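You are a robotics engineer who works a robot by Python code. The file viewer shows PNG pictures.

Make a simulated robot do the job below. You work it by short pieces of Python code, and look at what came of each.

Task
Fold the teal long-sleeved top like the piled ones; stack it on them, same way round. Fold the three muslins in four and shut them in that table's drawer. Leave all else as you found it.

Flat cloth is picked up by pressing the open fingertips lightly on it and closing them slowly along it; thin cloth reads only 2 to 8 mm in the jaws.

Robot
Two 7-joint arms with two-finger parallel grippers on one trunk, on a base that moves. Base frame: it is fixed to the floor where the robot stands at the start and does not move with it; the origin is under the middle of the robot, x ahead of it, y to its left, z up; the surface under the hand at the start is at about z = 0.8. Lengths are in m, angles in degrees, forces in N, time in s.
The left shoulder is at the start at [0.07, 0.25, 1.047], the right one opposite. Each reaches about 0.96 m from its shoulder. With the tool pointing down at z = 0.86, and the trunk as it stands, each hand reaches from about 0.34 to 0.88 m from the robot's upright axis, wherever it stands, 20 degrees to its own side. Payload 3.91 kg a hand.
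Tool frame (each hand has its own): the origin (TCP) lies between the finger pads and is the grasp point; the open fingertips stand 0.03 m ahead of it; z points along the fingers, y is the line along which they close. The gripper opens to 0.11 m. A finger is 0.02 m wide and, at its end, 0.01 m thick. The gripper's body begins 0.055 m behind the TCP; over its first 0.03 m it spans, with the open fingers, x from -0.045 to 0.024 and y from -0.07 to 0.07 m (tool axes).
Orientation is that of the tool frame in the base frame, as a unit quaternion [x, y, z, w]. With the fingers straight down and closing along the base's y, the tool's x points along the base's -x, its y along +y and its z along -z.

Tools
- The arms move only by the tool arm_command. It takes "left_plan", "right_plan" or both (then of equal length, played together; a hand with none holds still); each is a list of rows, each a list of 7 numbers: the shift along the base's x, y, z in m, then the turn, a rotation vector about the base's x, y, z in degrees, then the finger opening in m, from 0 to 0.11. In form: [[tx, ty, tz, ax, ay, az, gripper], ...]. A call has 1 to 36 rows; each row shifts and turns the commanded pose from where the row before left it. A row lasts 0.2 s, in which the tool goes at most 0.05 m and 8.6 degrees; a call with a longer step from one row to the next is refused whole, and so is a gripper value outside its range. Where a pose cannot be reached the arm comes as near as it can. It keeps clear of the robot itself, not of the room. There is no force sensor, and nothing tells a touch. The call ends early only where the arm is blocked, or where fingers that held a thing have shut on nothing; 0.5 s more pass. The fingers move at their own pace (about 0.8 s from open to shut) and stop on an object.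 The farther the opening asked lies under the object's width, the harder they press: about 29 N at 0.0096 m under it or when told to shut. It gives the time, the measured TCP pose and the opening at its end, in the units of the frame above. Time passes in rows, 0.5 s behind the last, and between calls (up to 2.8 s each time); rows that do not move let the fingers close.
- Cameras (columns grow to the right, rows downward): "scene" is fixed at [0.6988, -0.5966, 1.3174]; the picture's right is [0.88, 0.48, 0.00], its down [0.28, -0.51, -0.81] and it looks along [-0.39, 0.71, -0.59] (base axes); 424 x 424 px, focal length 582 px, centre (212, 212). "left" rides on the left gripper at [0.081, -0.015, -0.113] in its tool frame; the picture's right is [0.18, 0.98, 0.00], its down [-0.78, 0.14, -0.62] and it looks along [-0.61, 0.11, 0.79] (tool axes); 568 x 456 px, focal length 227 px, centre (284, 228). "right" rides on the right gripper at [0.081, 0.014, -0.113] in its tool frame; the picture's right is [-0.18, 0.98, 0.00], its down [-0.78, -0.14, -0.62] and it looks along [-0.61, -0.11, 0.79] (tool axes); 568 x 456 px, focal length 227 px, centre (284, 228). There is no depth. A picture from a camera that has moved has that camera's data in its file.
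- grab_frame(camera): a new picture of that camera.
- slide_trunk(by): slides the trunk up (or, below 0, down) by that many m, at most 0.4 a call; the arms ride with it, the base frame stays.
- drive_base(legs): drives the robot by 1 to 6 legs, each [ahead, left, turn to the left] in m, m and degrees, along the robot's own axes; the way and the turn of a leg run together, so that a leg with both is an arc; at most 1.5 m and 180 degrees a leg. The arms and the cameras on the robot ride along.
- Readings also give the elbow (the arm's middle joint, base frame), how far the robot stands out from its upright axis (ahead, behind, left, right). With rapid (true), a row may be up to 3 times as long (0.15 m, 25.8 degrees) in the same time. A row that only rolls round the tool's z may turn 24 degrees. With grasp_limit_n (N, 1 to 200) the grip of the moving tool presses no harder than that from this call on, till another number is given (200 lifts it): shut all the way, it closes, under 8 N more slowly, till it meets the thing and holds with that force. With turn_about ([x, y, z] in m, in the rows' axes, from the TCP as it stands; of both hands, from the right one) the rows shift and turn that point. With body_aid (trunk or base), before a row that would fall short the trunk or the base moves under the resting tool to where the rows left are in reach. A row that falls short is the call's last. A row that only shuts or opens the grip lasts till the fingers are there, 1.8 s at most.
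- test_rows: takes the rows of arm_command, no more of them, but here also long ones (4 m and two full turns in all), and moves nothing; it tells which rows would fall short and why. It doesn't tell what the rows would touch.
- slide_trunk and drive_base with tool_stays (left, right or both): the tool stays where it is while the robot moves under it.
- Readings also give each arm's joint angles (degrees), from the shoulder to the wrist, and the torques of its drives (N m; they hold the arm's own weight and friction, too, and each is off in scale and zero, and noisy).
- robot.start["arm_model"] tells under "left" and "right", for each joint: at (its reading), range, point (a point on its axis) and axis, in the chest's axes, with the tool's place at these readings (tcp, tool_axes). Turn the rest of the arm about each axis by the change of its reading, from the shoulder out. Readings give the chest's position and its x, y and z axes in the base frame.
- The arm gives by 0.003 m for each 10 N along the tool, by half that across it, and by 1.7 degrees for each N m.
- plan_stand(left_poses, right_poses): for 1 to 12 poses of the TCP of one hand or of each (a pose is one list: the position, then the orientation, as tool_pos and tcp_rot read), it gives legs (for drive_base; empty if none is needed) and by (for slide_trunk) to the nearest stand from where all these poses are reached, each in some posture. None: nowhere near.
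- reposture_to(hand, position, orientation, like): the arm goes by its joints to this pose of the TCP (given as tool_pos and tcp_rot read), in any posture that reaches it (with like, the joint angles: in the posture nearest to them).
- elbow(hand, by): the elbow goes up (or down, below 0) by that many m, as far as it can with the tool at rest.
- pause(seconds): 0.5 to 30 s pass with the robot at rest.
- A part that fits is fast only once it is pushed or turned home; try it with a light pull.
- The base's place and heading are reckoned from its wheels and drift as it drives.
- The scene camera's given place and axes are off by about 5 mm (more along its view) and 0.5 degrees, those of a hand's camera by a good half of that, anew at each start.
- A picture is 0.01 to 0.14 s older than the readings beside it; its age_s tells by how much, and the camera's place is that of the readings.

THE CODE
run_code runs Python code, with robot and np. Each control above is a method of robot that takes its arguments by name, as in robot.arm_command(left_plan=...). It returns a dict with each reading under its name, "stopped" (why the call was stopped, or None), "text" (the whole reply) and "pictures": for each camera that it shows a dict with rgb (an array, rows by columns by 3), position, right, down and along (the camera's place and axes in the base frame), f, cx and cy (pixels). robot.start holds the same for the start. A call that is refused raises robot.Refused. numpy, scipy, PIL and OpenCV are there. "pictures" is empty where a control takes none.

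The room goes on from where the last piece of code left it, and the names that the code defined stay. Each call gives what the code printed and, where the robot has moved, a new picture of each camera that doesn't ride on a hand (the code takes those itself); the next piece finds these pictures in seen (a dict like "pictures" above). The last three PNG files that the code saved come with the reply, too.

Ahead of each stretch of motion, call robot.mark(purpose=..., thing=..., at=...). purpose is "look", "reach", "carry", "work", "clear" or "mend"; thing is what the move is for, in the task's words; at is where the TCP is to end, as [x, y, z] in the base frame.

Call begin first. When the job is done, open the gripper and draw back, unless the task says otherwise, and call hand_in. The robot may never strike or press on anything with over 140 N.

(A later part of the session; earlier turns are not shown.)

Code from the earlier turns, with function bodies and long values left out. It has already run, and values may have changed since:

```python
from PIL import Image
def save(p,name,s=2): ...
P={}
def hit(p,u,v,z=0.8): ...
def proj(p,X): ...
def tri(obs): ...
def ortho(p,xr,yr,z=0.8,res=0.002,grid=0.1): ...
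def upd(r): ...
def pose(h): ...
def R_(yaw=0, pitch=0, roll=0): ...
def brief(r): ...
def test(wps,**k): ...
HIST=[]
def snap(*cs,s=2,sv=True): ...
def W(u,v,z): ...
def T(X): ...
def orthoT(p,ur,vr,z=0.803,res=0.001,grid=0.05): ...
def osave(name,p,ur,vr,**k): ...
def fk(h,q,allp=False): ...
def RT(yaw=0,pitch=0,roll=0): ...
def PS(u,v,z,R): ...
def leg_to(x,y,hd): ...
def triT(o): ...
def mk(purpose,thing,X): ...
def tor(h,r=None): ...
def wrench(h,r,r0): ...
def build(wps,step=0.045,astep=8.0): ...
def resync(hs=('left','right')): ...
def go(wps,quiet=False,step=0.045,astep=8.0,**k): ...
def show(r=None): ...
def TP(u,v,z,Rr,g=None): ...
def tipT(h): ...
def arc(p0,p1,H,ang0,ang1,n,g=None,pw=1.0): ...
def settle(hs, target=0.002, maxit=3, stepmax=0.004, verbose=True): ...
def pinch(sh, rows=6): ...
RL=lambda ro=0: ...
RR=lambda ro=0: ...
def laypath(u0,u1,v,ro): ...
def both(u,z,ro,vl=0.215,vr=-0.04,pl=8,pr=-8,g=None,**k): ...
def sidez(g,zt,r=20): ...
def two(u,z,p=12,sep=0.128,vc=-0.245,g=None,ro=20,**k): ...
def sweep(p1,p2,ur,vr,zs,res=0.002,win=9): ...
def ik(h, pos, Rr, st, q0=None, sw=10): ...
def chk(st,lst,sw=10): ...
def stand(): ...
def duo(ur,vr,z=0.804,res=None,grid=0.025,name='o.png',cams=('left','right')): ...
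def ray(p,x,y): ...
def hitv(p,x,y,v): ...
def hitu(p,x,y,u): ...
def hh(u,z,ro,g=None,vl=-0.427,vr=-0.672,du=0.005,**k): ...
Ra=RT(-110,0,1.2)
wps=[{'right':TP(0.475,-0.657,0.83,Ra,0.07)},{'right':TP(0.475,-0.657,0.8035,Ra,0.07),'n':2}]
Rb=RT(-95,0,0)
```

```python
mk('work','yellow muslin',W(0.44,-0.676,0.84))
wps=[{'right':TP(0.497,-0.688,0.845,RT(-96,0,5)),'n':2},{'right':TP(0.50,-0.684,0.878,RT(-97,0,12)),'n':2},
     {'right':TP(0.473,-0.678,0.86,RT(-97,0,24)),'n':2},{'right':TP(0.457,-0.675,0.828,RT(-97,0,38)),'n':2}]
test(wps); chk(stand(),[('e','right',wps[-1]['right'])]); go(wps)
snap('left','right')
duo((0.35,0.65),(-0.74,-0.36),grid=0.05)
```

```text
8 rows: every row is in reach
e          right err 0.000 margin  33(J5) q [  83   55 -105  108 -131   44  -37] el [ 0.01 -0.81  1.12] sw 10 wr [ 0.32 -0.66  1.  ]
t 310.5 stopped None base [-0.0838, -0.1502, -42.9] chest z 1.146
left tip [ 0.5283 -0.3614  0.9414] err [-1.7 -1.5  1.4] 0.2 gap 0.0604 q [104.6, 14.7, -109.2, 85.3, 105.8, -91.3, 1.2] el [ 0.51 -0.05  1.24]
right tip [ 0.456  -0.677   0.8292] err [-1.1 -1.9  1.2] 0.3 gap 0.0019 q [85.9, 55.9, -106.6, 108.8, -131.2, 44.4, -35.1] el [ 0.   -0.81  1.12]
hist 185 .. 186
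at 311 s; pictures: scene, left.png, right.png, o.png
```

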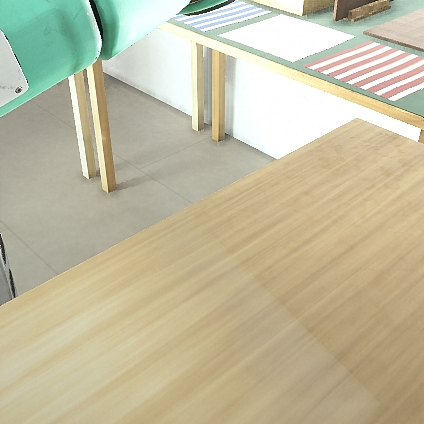

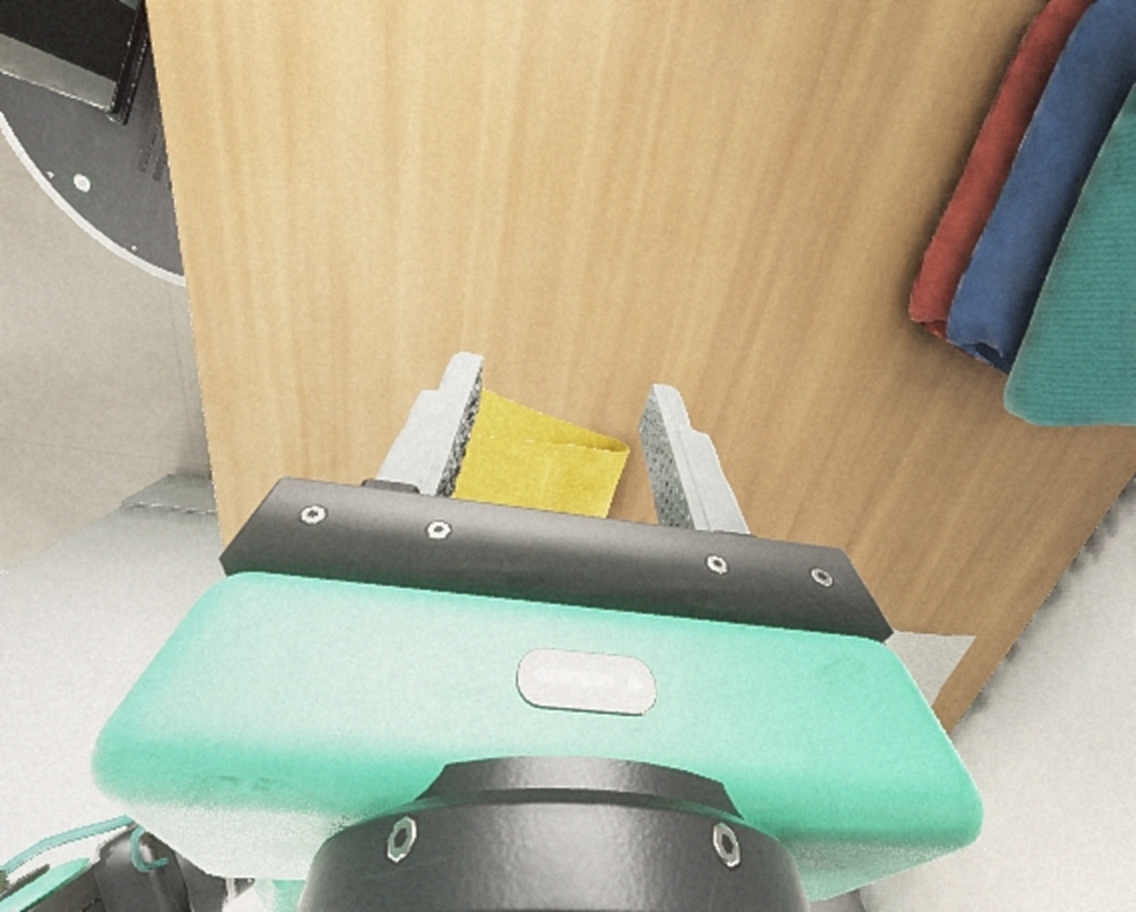

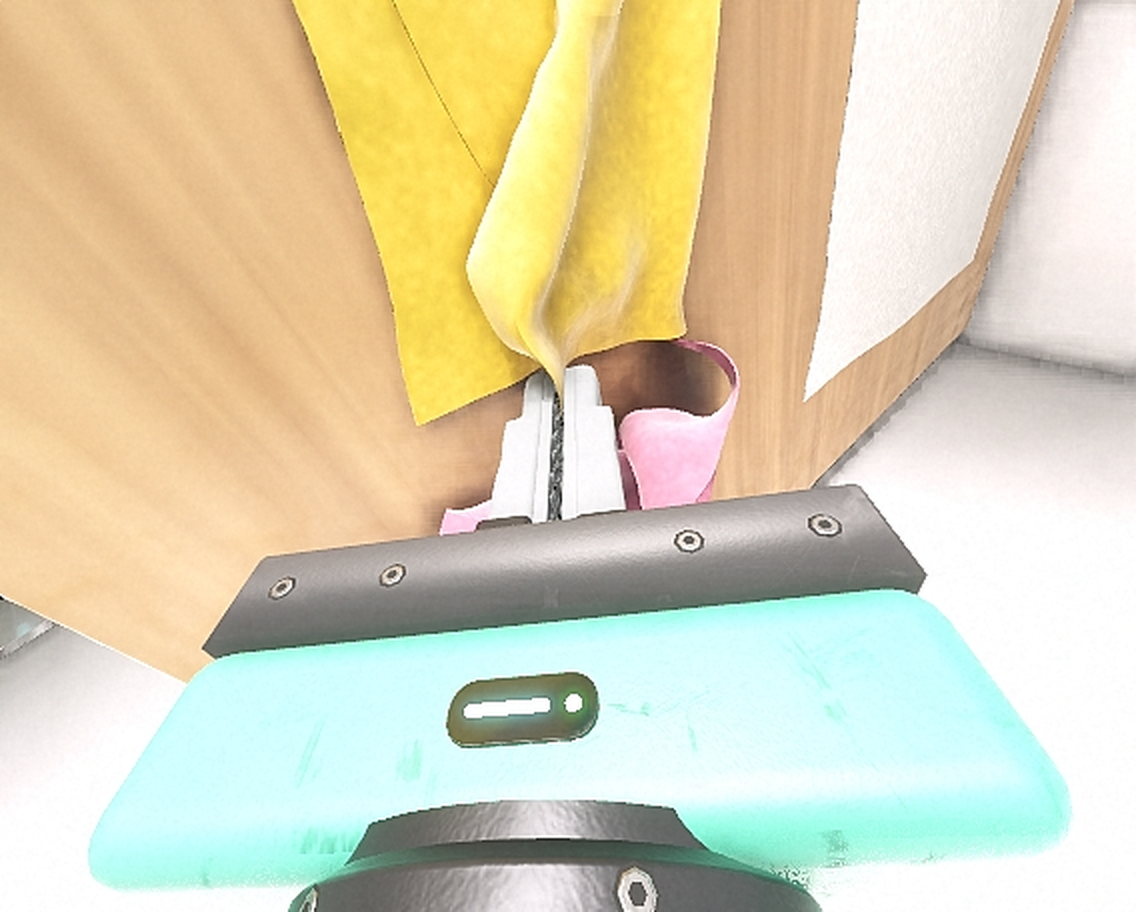

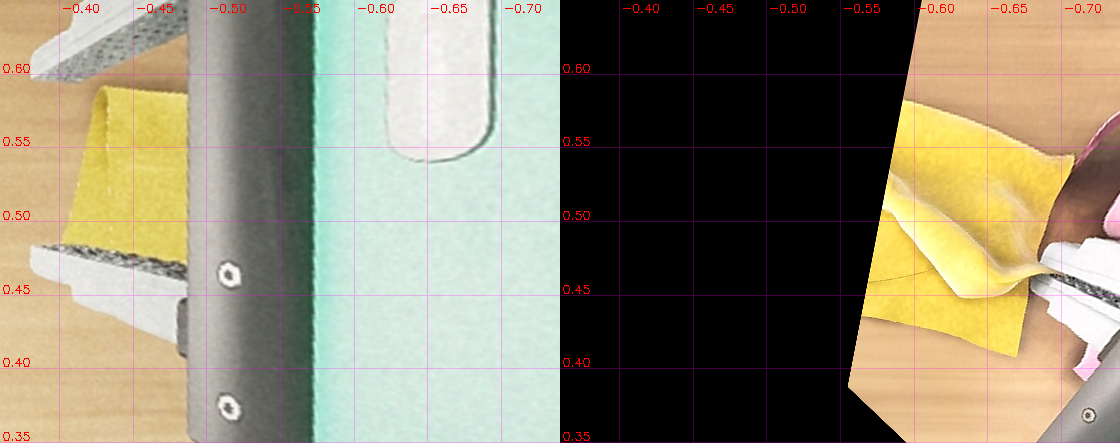

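```python
mk('mend','yellow muslin',W(0.53,-0.675,0.835))
wps=[{'right':TP(0.452,-0.677,0.826,RT(-97,0,38),0.02),'n':2},{'right':TP(0.42,-0.675,0.83,RT(-97,0,32),0.024),'n':2},
     {'right':TP(0.42,-0.675,0.865,RT(-97,0,18),0.03),'left':TP(0.555,-0.41,0.90,RT(-94,-8,0),0.04),'n':2},
     {'right':TP(0.52,-0.675,0.865,RT(-98,0,0),0.036),'left':TP(0.575,-0.44,0.865,RT(-98,0,0),0.036)}]
test(wps); go(wps)
snap('left','right')
duo((0.35,0.65),(-0.74,-0.36),grid=0.05)
```

```text
9 rows: every row is in reach
t 313.1 stopped None base [-0.0839, -0.1502, -42.9] chest z 1.146
left tip [ 0.5739 -0.441   0.866 ] err [-1. -1.  1.] 0.2 gap 0.0369 q [94.9, 11.2, -107.0, 72.7, 99.5, -76.2, -13.6] el [ 0.52 -0.08  1.17]
right tip [ 0.5189 -0.6765  0.8666] err [-1.1 -1.4  1.6] 0.3 gap 0.0369 q [93.9, 31.5, -105.8, 72.4, -82.9, 77.9, -67.1] el [ 0.16 -0.75  1.16]
hist 187 .. 188
at 313 s; pictures: scene, left.png, right.png, o.png
```

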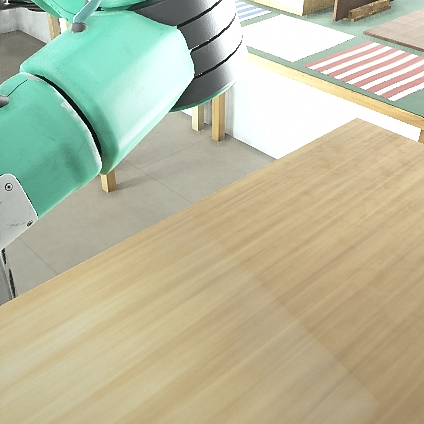

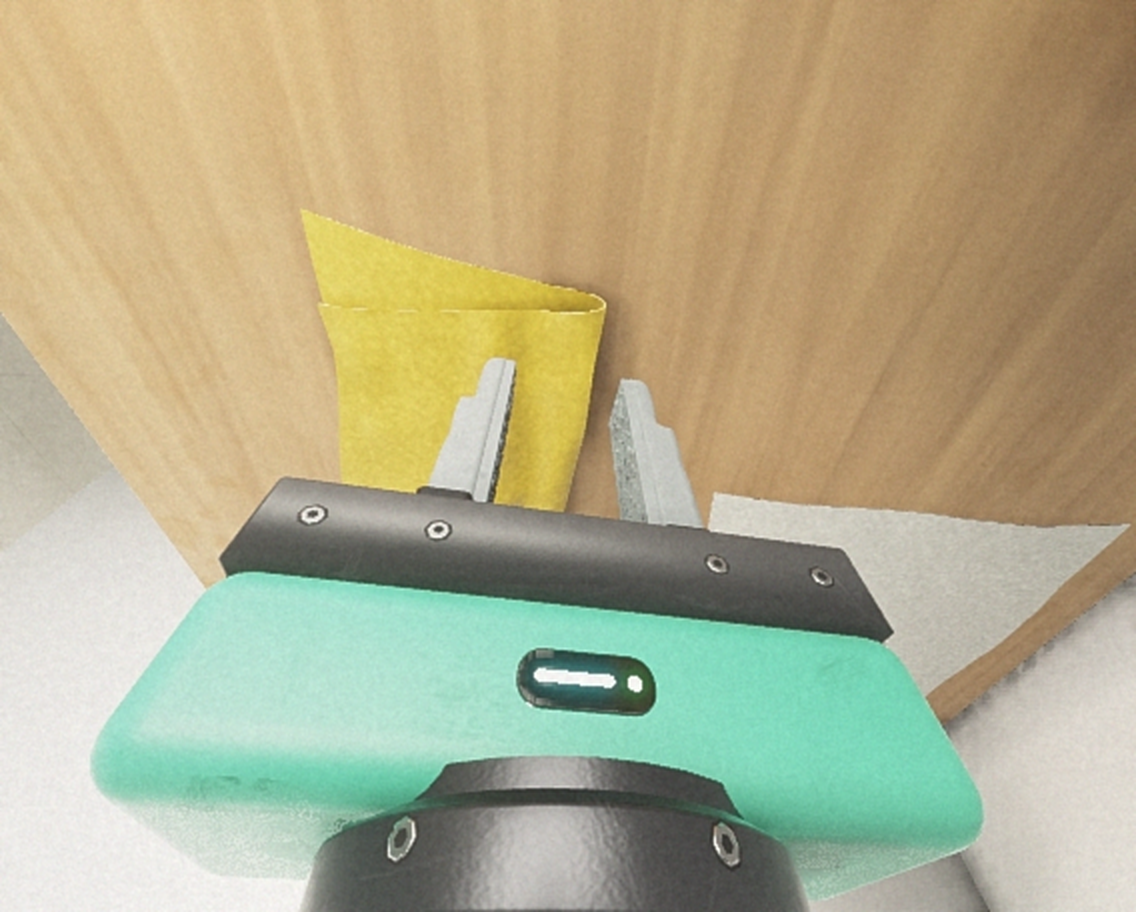

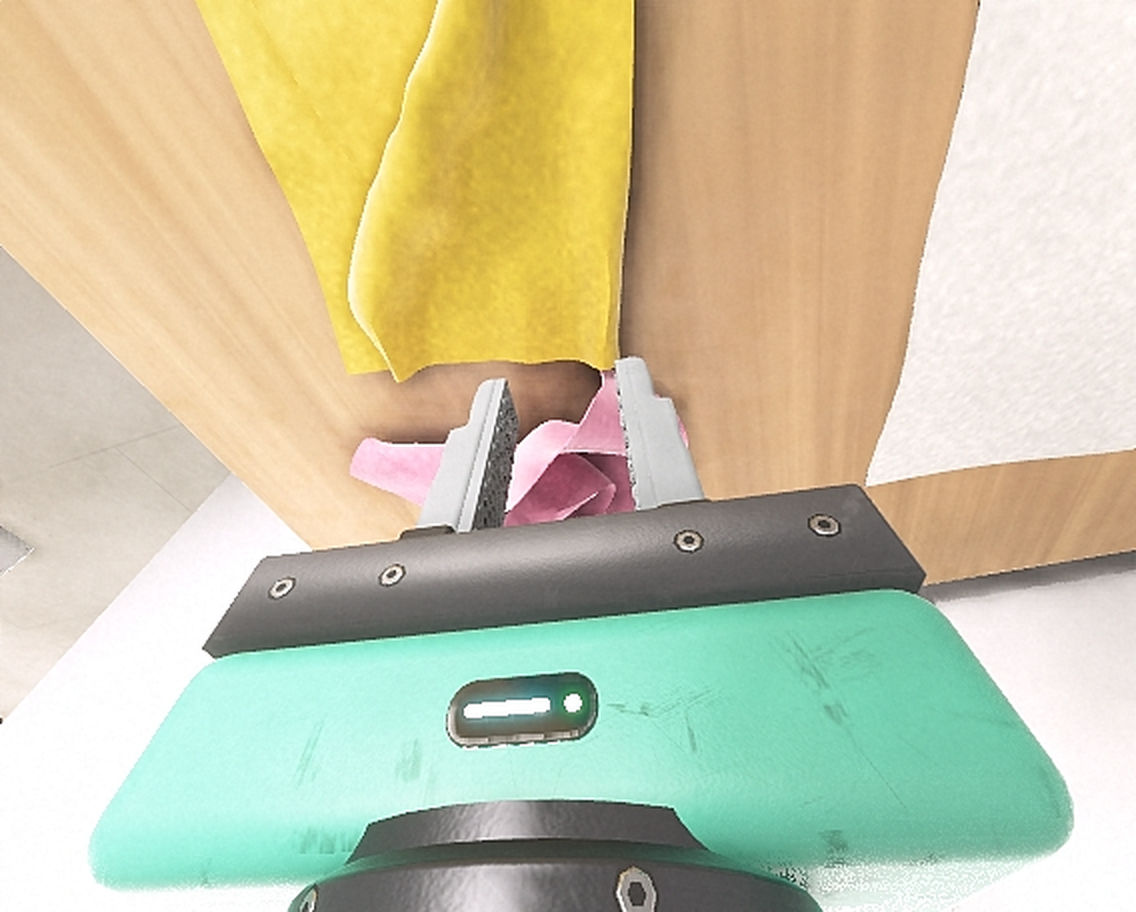

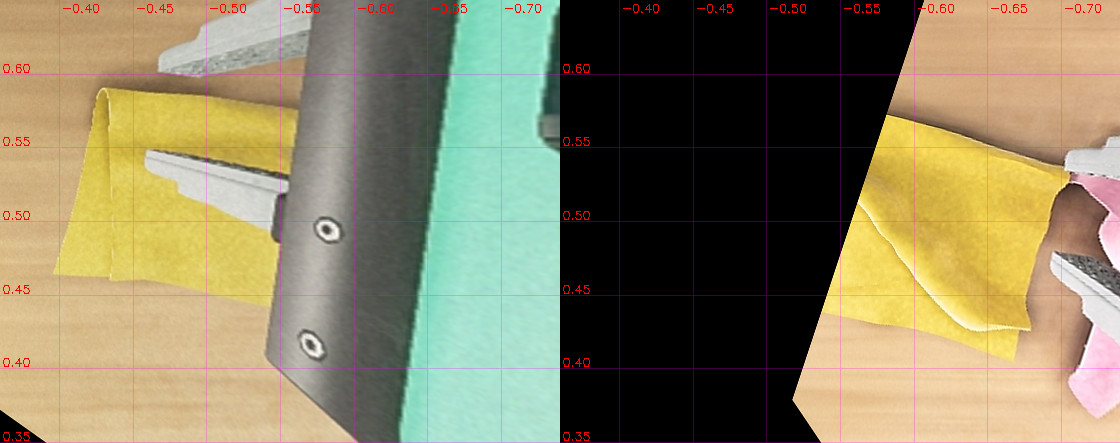

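```python
Rc=RT(-101,0,0)
go([{'left':TP(0.5775,-0.446,0.8005,Rc,0.036),'right':TP(0.532,-0.668,0.8045,Rc,0.036),'n':3}])
snap('left','right'); save(P['right'],'r0.png',2)
pinch({'left':(-0.012,0.002,0),'right':(-0.012,0.002,0)},rows=7)
snap('left','right')
```

```text
t 314.1 stopped None base [-0.0838, -0.1502, -42.9] chest z 1.1487
left tip [ 0.5759 -0.4471  0.8019] err [-1.5 -1.2  1.4] 0.3 gap 0.0367 q [89.8, 8.8, -109.9, 68.4, 97.2, -71.4, -17.5] el [ 0.51 -0.1   1.14]
right tip [ 0.5307 -0.6698  0.8064] err [-1.3 -1.6  1.9] 0.4 gap 0.0367 q [89.0, 28.2, -107.6, 67.7, -84.3, 72.8, -65.2] el [ 0.18 -0.73  1.14]
hist 189 .. 190
t 315.9 stopped None base [-0.0838, -0.1502, -42.9] chest z 1.1482
left tip [ 0.5642 -0.4455  0.8022] err [-1.2 -1.5  1.7] 0.3 gap 0.0095 q [90.0, 9.3, -109.8, 71.0, 96.6, -71.3, -15.8] el [ 0.51 -0.1   1.14]
right tip [ 0.52   -0.6669  0.8066] err [ 0.1 -0.7  2.1] 0.4 gap 0.0082 q [89.3, 29.6, -107.8, 70.5, -84.8, 72.8, -63.8] el [ 0.17 -0.74  1.14]
hist 191 .. 192
at 316 s; pictures: scene, r0.png, left.png, right.png
```

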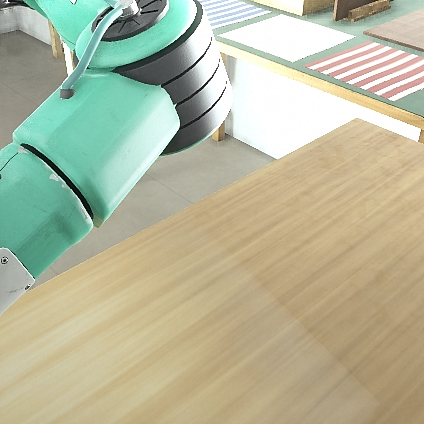

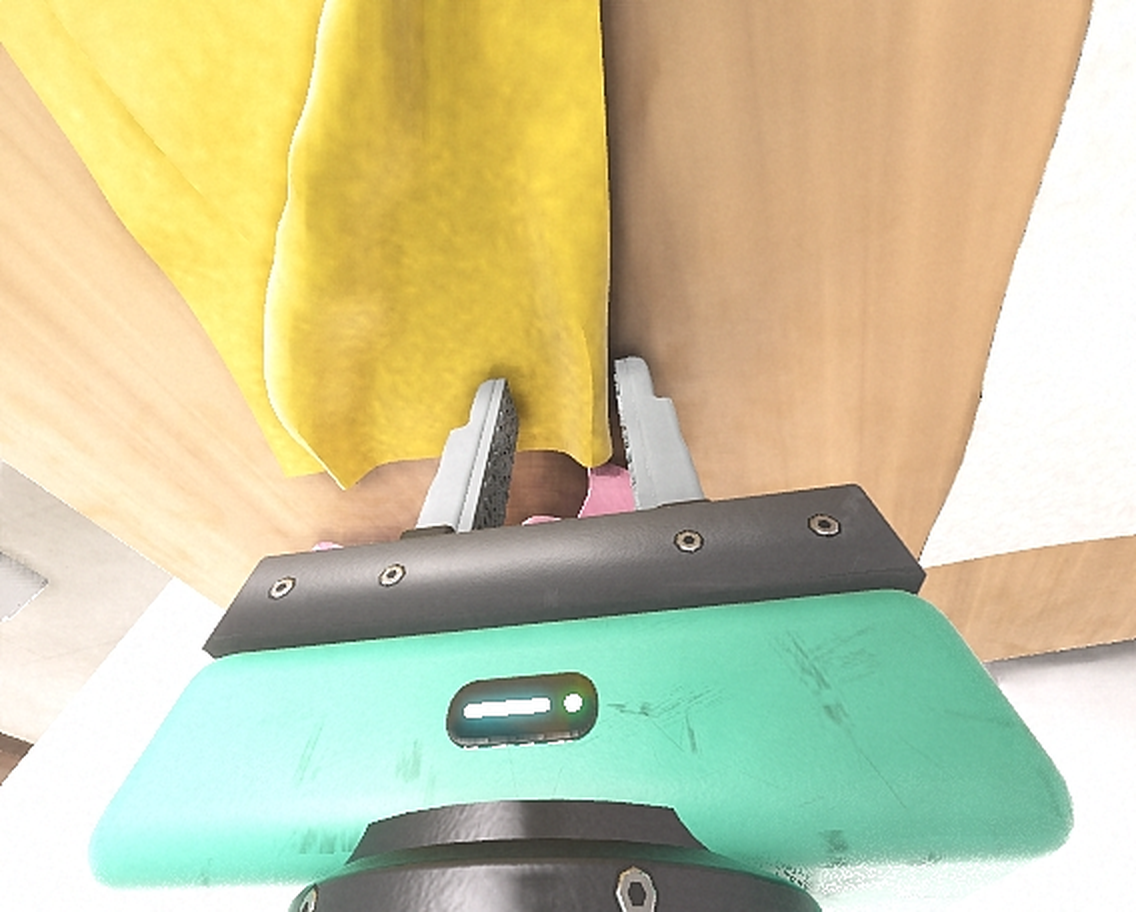

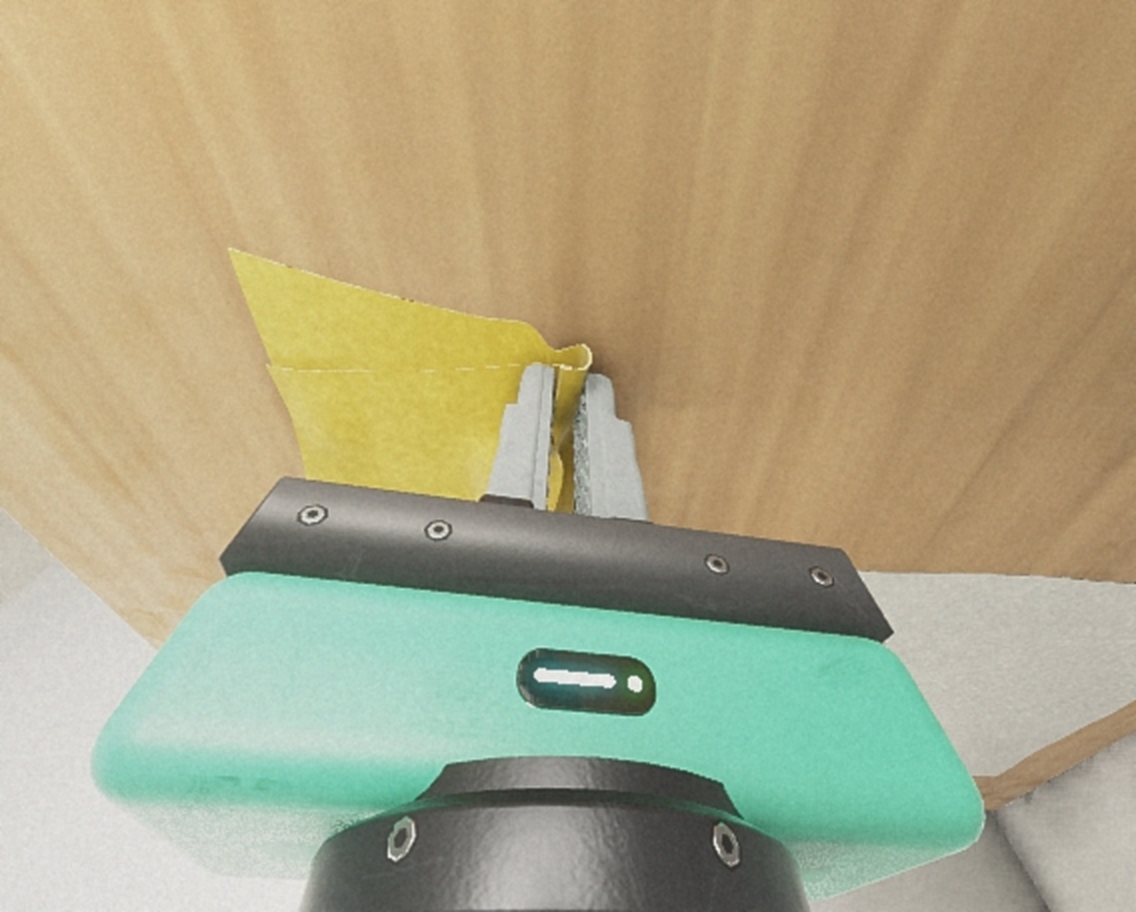

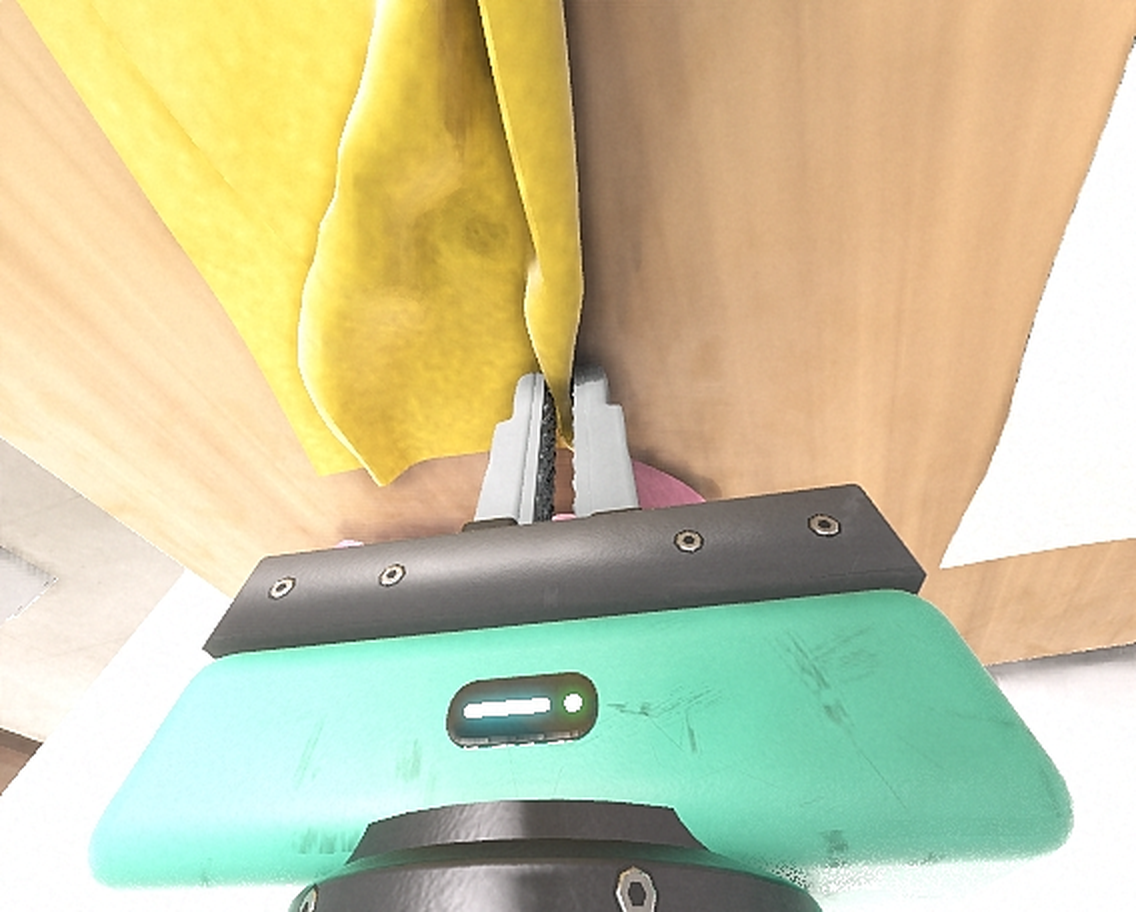

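```python
def pair(u,z,ro,vc,sep,yaw=0,g=None,dz=0.004,**k):
    a=np.radians(yaw); d=np.array([-np.sin(a),np.cos(a)])*sep/2
    w={'left':TP(u+d[0],vc+d[1],z,RT(-90+yaw,0,ro),g),'right':TP(u-d[0],vc-d[1],z+dz,RT(-90+yaw,0,ro),g)}; w.update(k); return w
mk('work','yellow muslin',W(0.45,-0.66,0.86))
wps=[pair(0.54,0.85,0,-0.556,0.226,-11,n=2),pair(0.525,0.92,3,-0.552,0.227,-7,n=2),pair(0.535,0.965,12,-0.548,0.228,0,n=2)]
test(wps); go(wps)
snap('left','right')
```

```text
6 rows: every row is in reach
t 317.7 stopped None base [-0.0838, -0.1502, -42.9] chest z 1.147
left tip [ 0.5344 -0.4357  0.9658] err [-0.5 -1.8  0.9] 0.4 gap 0.0093 q [106.5, 12.2, -106.6, 87.7, 94.9, -79.8, 8.3] el [ 0.51 -0.07  1.25]
right tip [ 0.5346 -0.6645  0.9702] err [-0.4 -2.4  1.2] 0.3 gap 0.0082 q [101.3, 36.2, -101.8, 81.2, -84.6, 75.0, -70.6] el [ 0.13 -0.76  1.21]
hist 193 .. 194
at 319 s; pictures: scene, left.png, right.png
```

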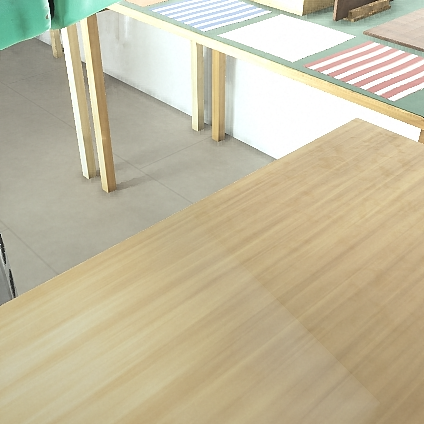

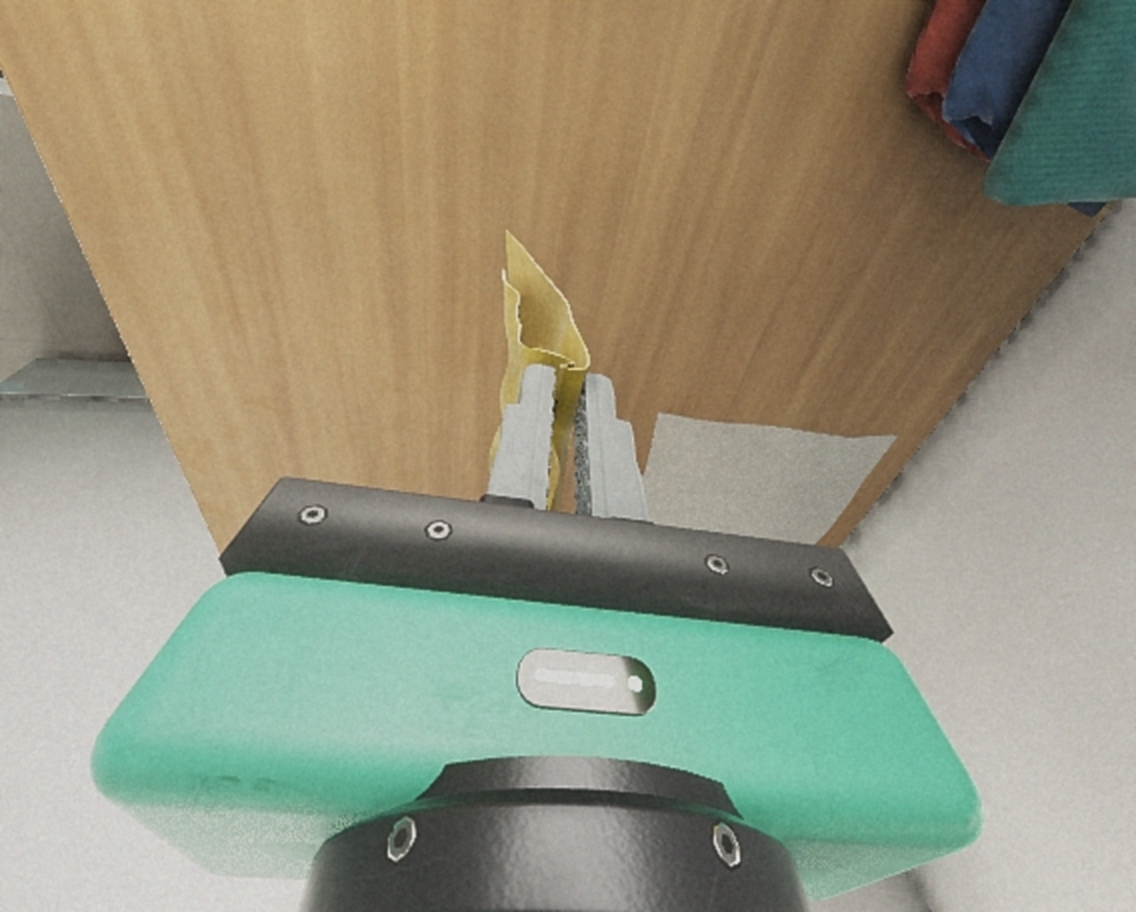

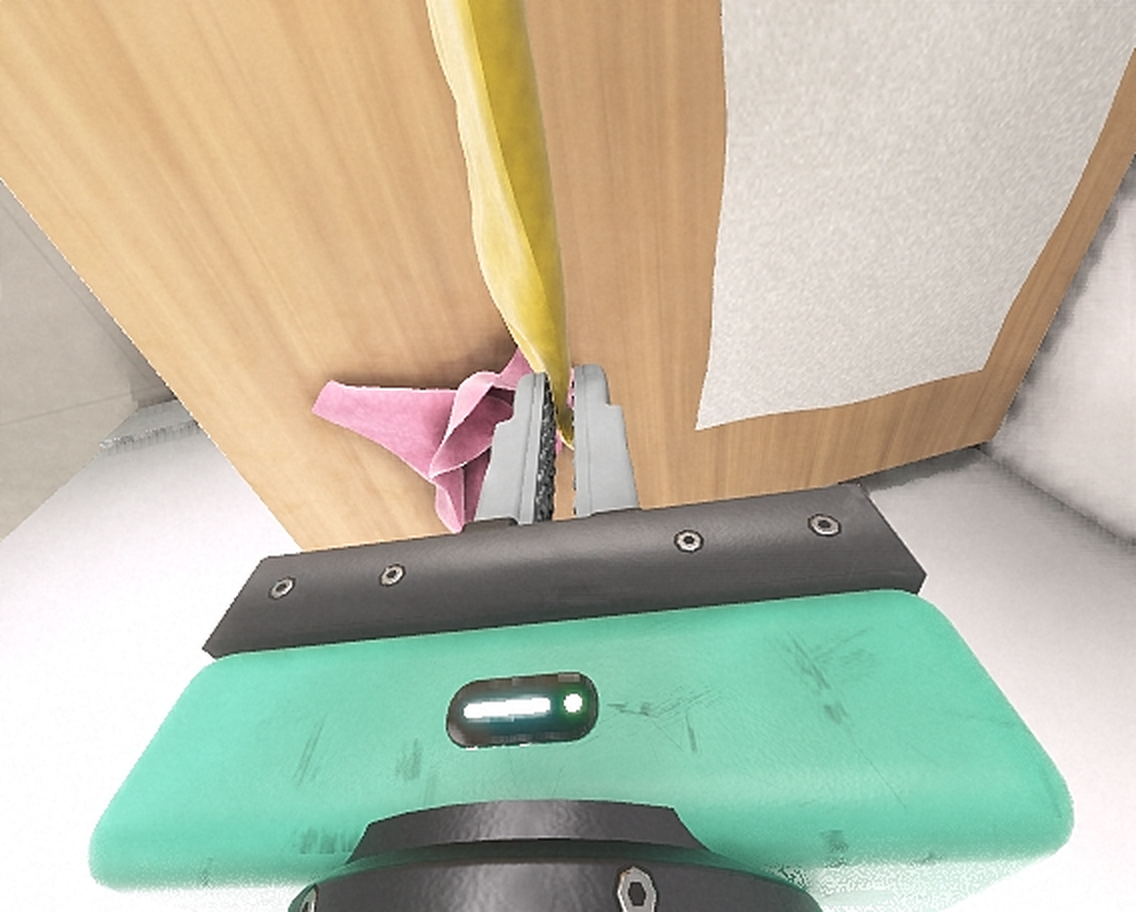

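```python
wps=[pair(0.43,0.95,0,-0.548,0.228,n=3),pair(0.452,0.92,-4,-0.548,0.228,n=2),pair(0.495,0.882,-10,-0.548,0.228,n=2),pair(0.548,0.838,-15,-0.548,0.228,n=3)]
test(wps); go(wps)
snap('left','right')
duo((0.35,0.65),(-0.74,-0.36),grid=0.05)
```

```text
10 rows: every row is in reach
t 322.3 stopped None base [-0.0838, -0.1502, -42.9] chest z 1.1466
left tip [ 0.5482 -0.4345  0.8389] err [ 0.2 -0.5  0.9] 0.2 gap 0.0093 q [88.8, 11.8, -102.8, 67.2, 108.8, -80.1, -12.9] el [ 0.52 -0.08  1.13]
right tip [ 0.5477 -0.6634  0.8426] err [-0.3 -1.2  0.6] 0.3 gap 0.0082 q [89.7, 15.9, -107.6, 46.9, -77.2, 91.6, -85.2] el [ 0.24 -0.67  1.14]
hist 195 .. 196
at 322 s; pictures: scene, left.png, right.png, o.png
```

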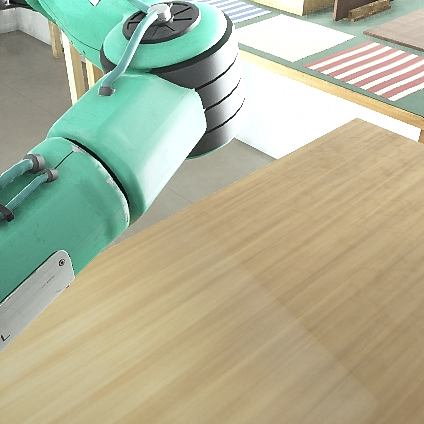

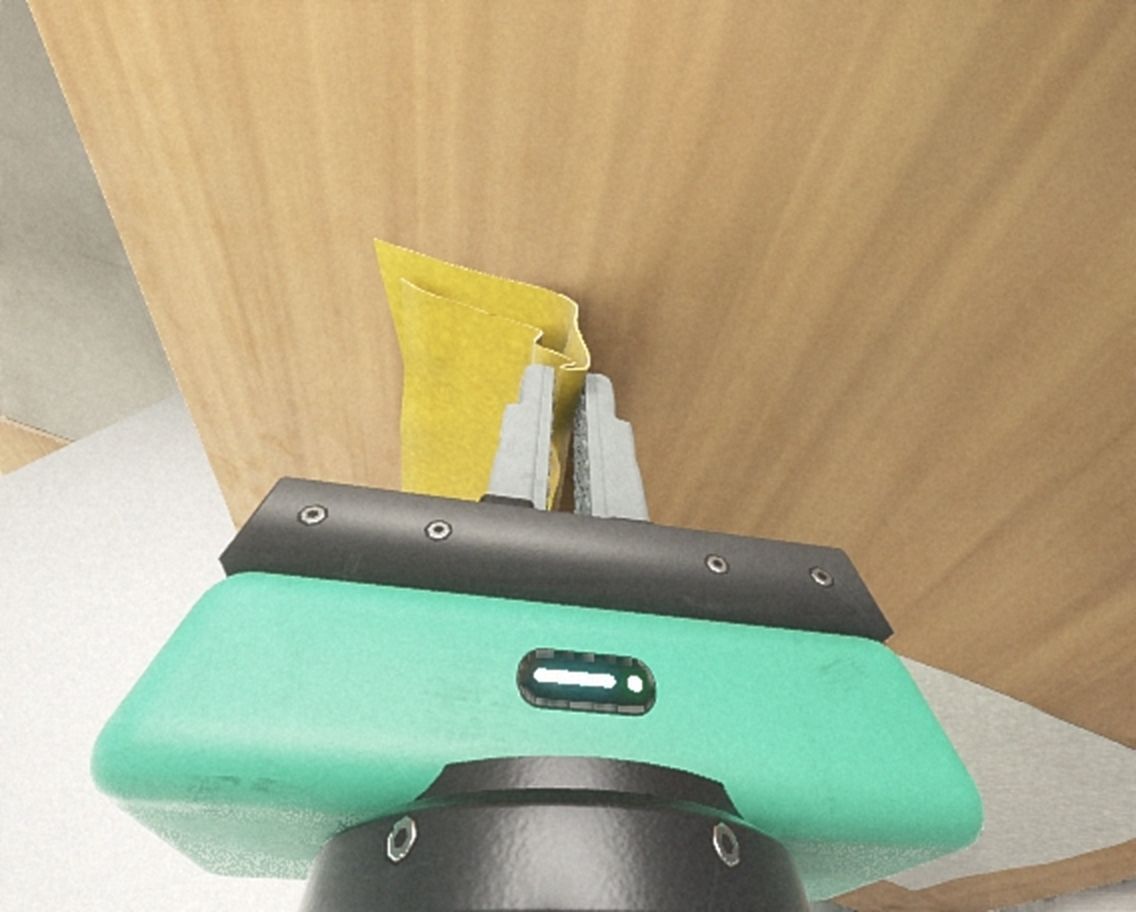

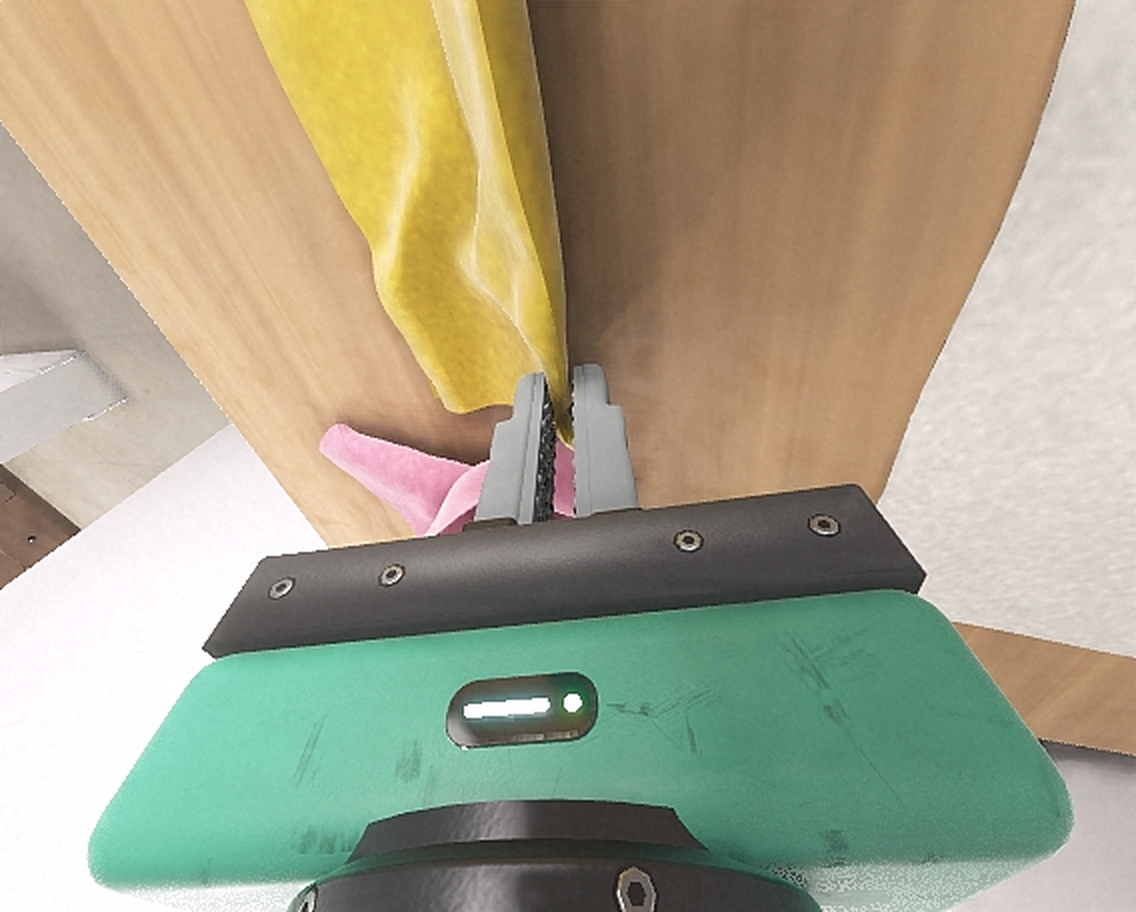

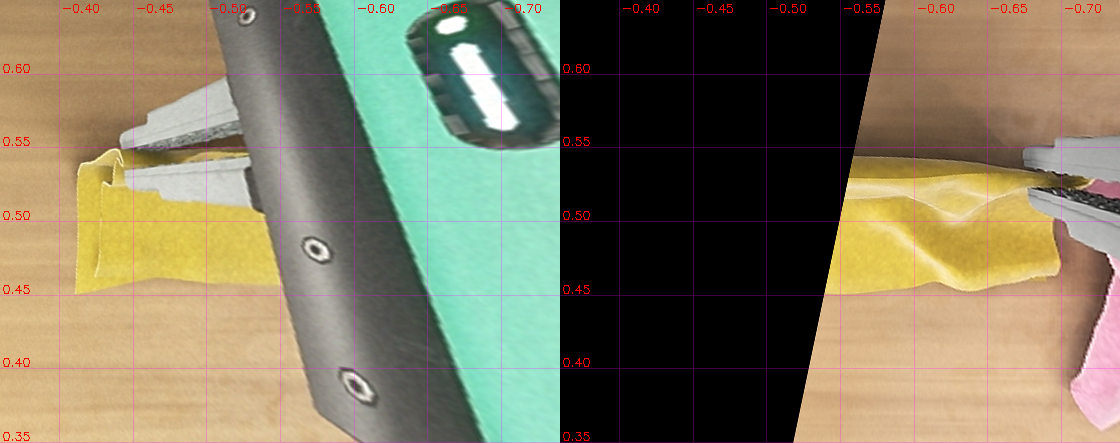

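```python
mk('clear','yellow muslin',W(0.50,-0.60,0.96))
wps=[pair(0.556,0.837,-13,-0.548,0.228,g=0.022,n=2),pair(0.595,0.835,-5,-0.548,0.228,g=0.024,n=2),
     {'left':TP(0.59,-0.40,0.885,RT(-90,0,-3),0.03),'right':TP(0.585,-0.66,0.89,RT(-100,0,0),0.03),'n':2},
     {'left':TP(0.55,-0.33,0.96,RT(-90,-20,0),0.06),'right':TP(0.49,-0.62,0.93,RT(-180,0,0),0.06)}]
test(wps); go(wps)
snap('left','right')
duo((0.35,0.65),(-0.74,-0.36),grid=0.05)
```

```text
16 rows: every row is in reach
t 326.9 stopped None base [-0.0838, -0.1502, -42.9] chest z 1.1463
left tip [ 0.5492 -0.33    0.9605] err [-0.7 -0.   0.5] 0.2 gap 0.0604 q [106.4, 16.2, -110.4, 84.1, 107.0, -96.6, -2.2] el [ 0.51 -0.04  1.25]
right tip [ 0.489  -0.6219  0.931 ] err [-0.9 -1.9  1. ] 0.2 gap 0.0602 q [104.0, 32.7, -110.6, 84.7, -77.0, 78.6, 23.6] el [ 0.14 -0.75  1.22]
hist 197 .. 198
at 327 s; pictures: scene, left.png, right.png, o.png
```

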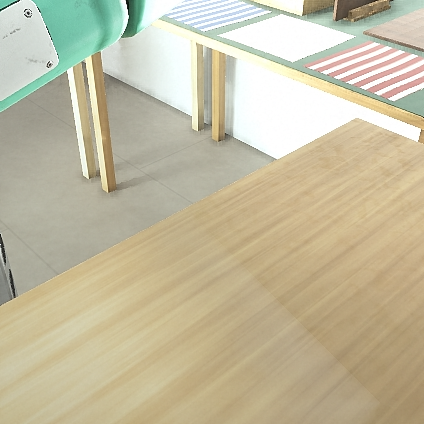

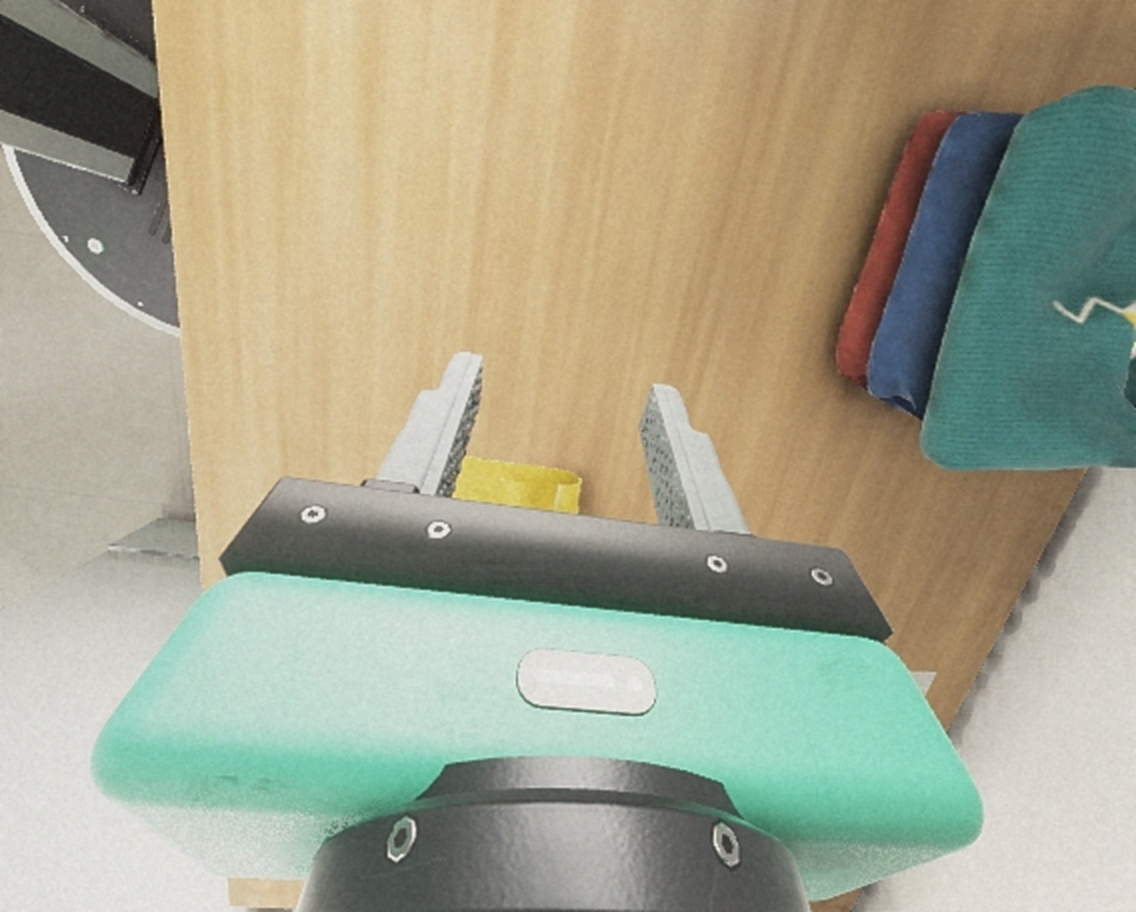

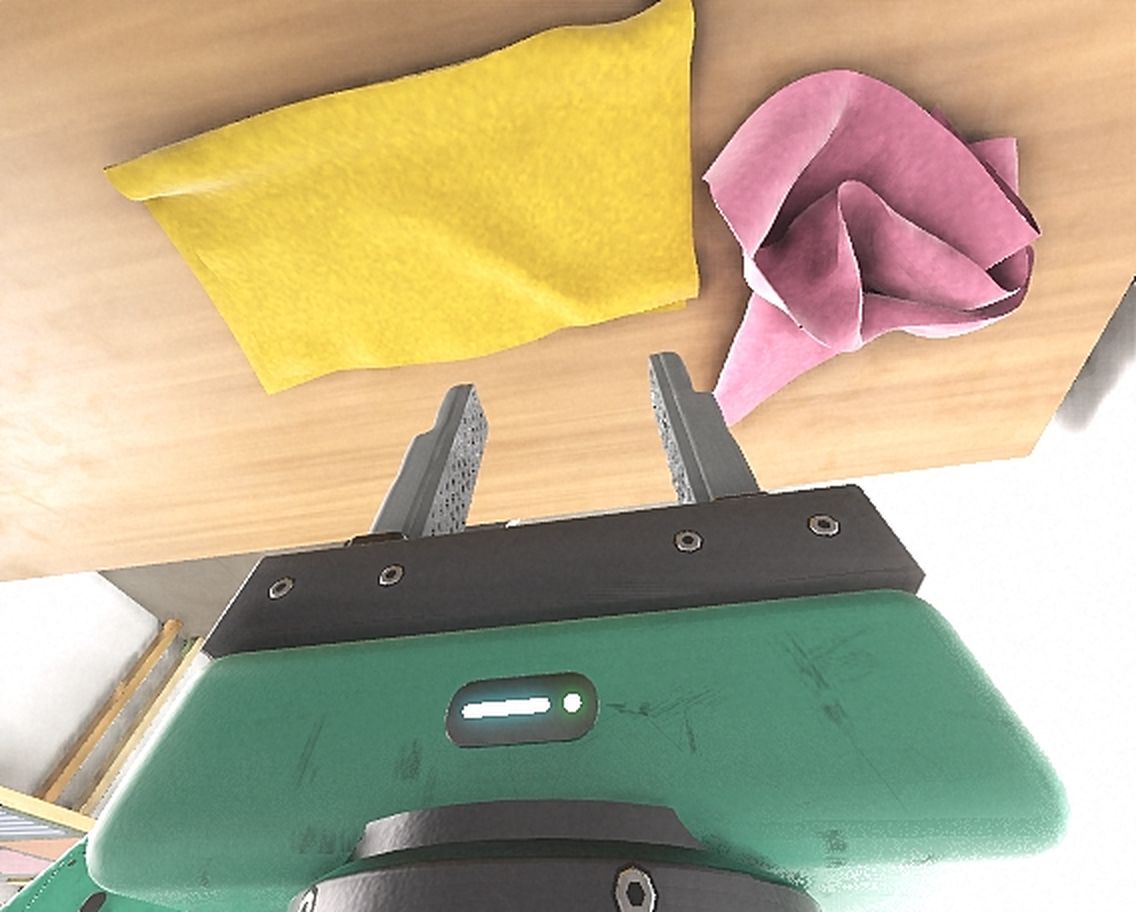

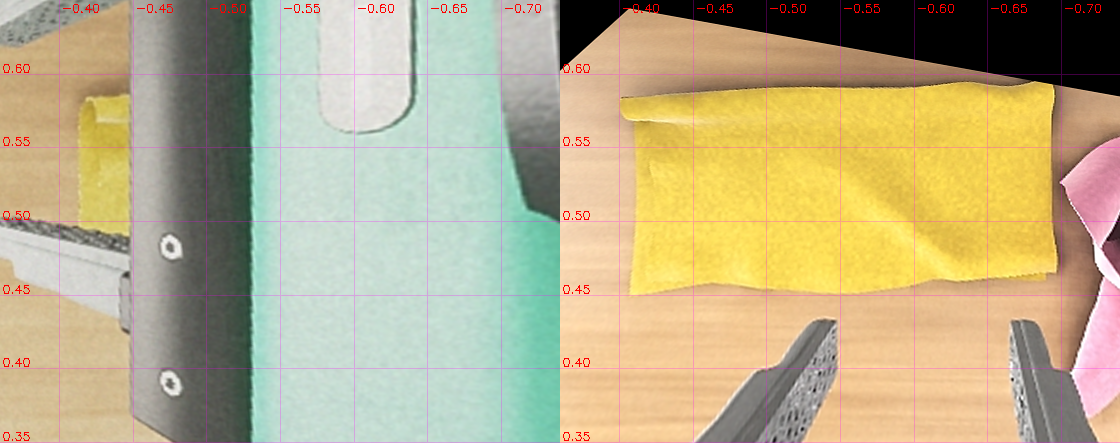

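```python
p=HIST[141][1]
for px in [(65,347),(300,252),(355,120),(52,225)]:
    print(px,[np.round(hitu(p,px[0]/2,px[1]/2,u),3) for u in (0.15,0.18,0.21)])
for i in (150,151,194,193):
    pass
print('white corners')
for i,pts in [(150,[(470,222),(267,257),(537,445),(375,441)]),(151,[(540,257),(330,427)]),(194,[(696,430),(981,372)]),(193,[(659,414),(896,436)])]:
    print(i,[np.round(T(hit(HIST[i][1],x/2,y/2,0.804)),3)[:2] for x,y in pts])
for st in [(0.10,-0.27,-18,1.147),(0.12,-0.25,-20,1.147),(0.13,-0.22,-25,1.147)]:
    print(st)
    chk(st,[('grasp','left',TP(0.815,-0.575,0.803,RT(-93,12))),('grasp','right',TP(0.803,-0.822,0.805,RT(-93,15))),
            ('lift','left',TP(0.77,-0.575,0.97,RT(-93,12))),('lift','right',TP(0.76,-0.822,0.97,RT(-93,15)))])
```

```text
(65, 347) [array([ 0.15 , -0.05 ,  0.867]), array([ 0.18 , -0.063,  0.887]), array([ 0.21 , -0.076,  0.906])]
(300, 252) [array([0.15 , 0.166, 0.867]), array([0.18 , 0.144, 0.886]), array([0.21 , 0.122, 0.906])]
(355, 120) [array([0.15 , 0.23 , 0.963]), array([0.18 , 0.205, 0.978]), array([0.21 , 0.18 , 0.994])]
(52, 225) [array([ 0.15 , -0.041,  0.961]), array([ 0.18 , -0.054,  0.977]), array([ 0.21 , -0.068,  0.992])]
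white corners
Traceback (most recent call last):
  File "code114", line 8, in <module>
    print(i,[np.round(T(hit(HIST[i][1],x/2,y/2,0.804)),3)[:2] for x,y in pts])
                        ~~~^^^^^^^^^^^^^^^^^^^^^^^^^^
  File "code2", line 8, in hit
    d=ray(p,u,v); o=np.array(p['position']); return o+d*(z-o[2])/d[2]
                                                      ~^^~~~~~~~
TypeError: can't multiply sequence by non-int of type 'numpy.float64'
at 327 s; pictures: none, as the robot has not moved
```

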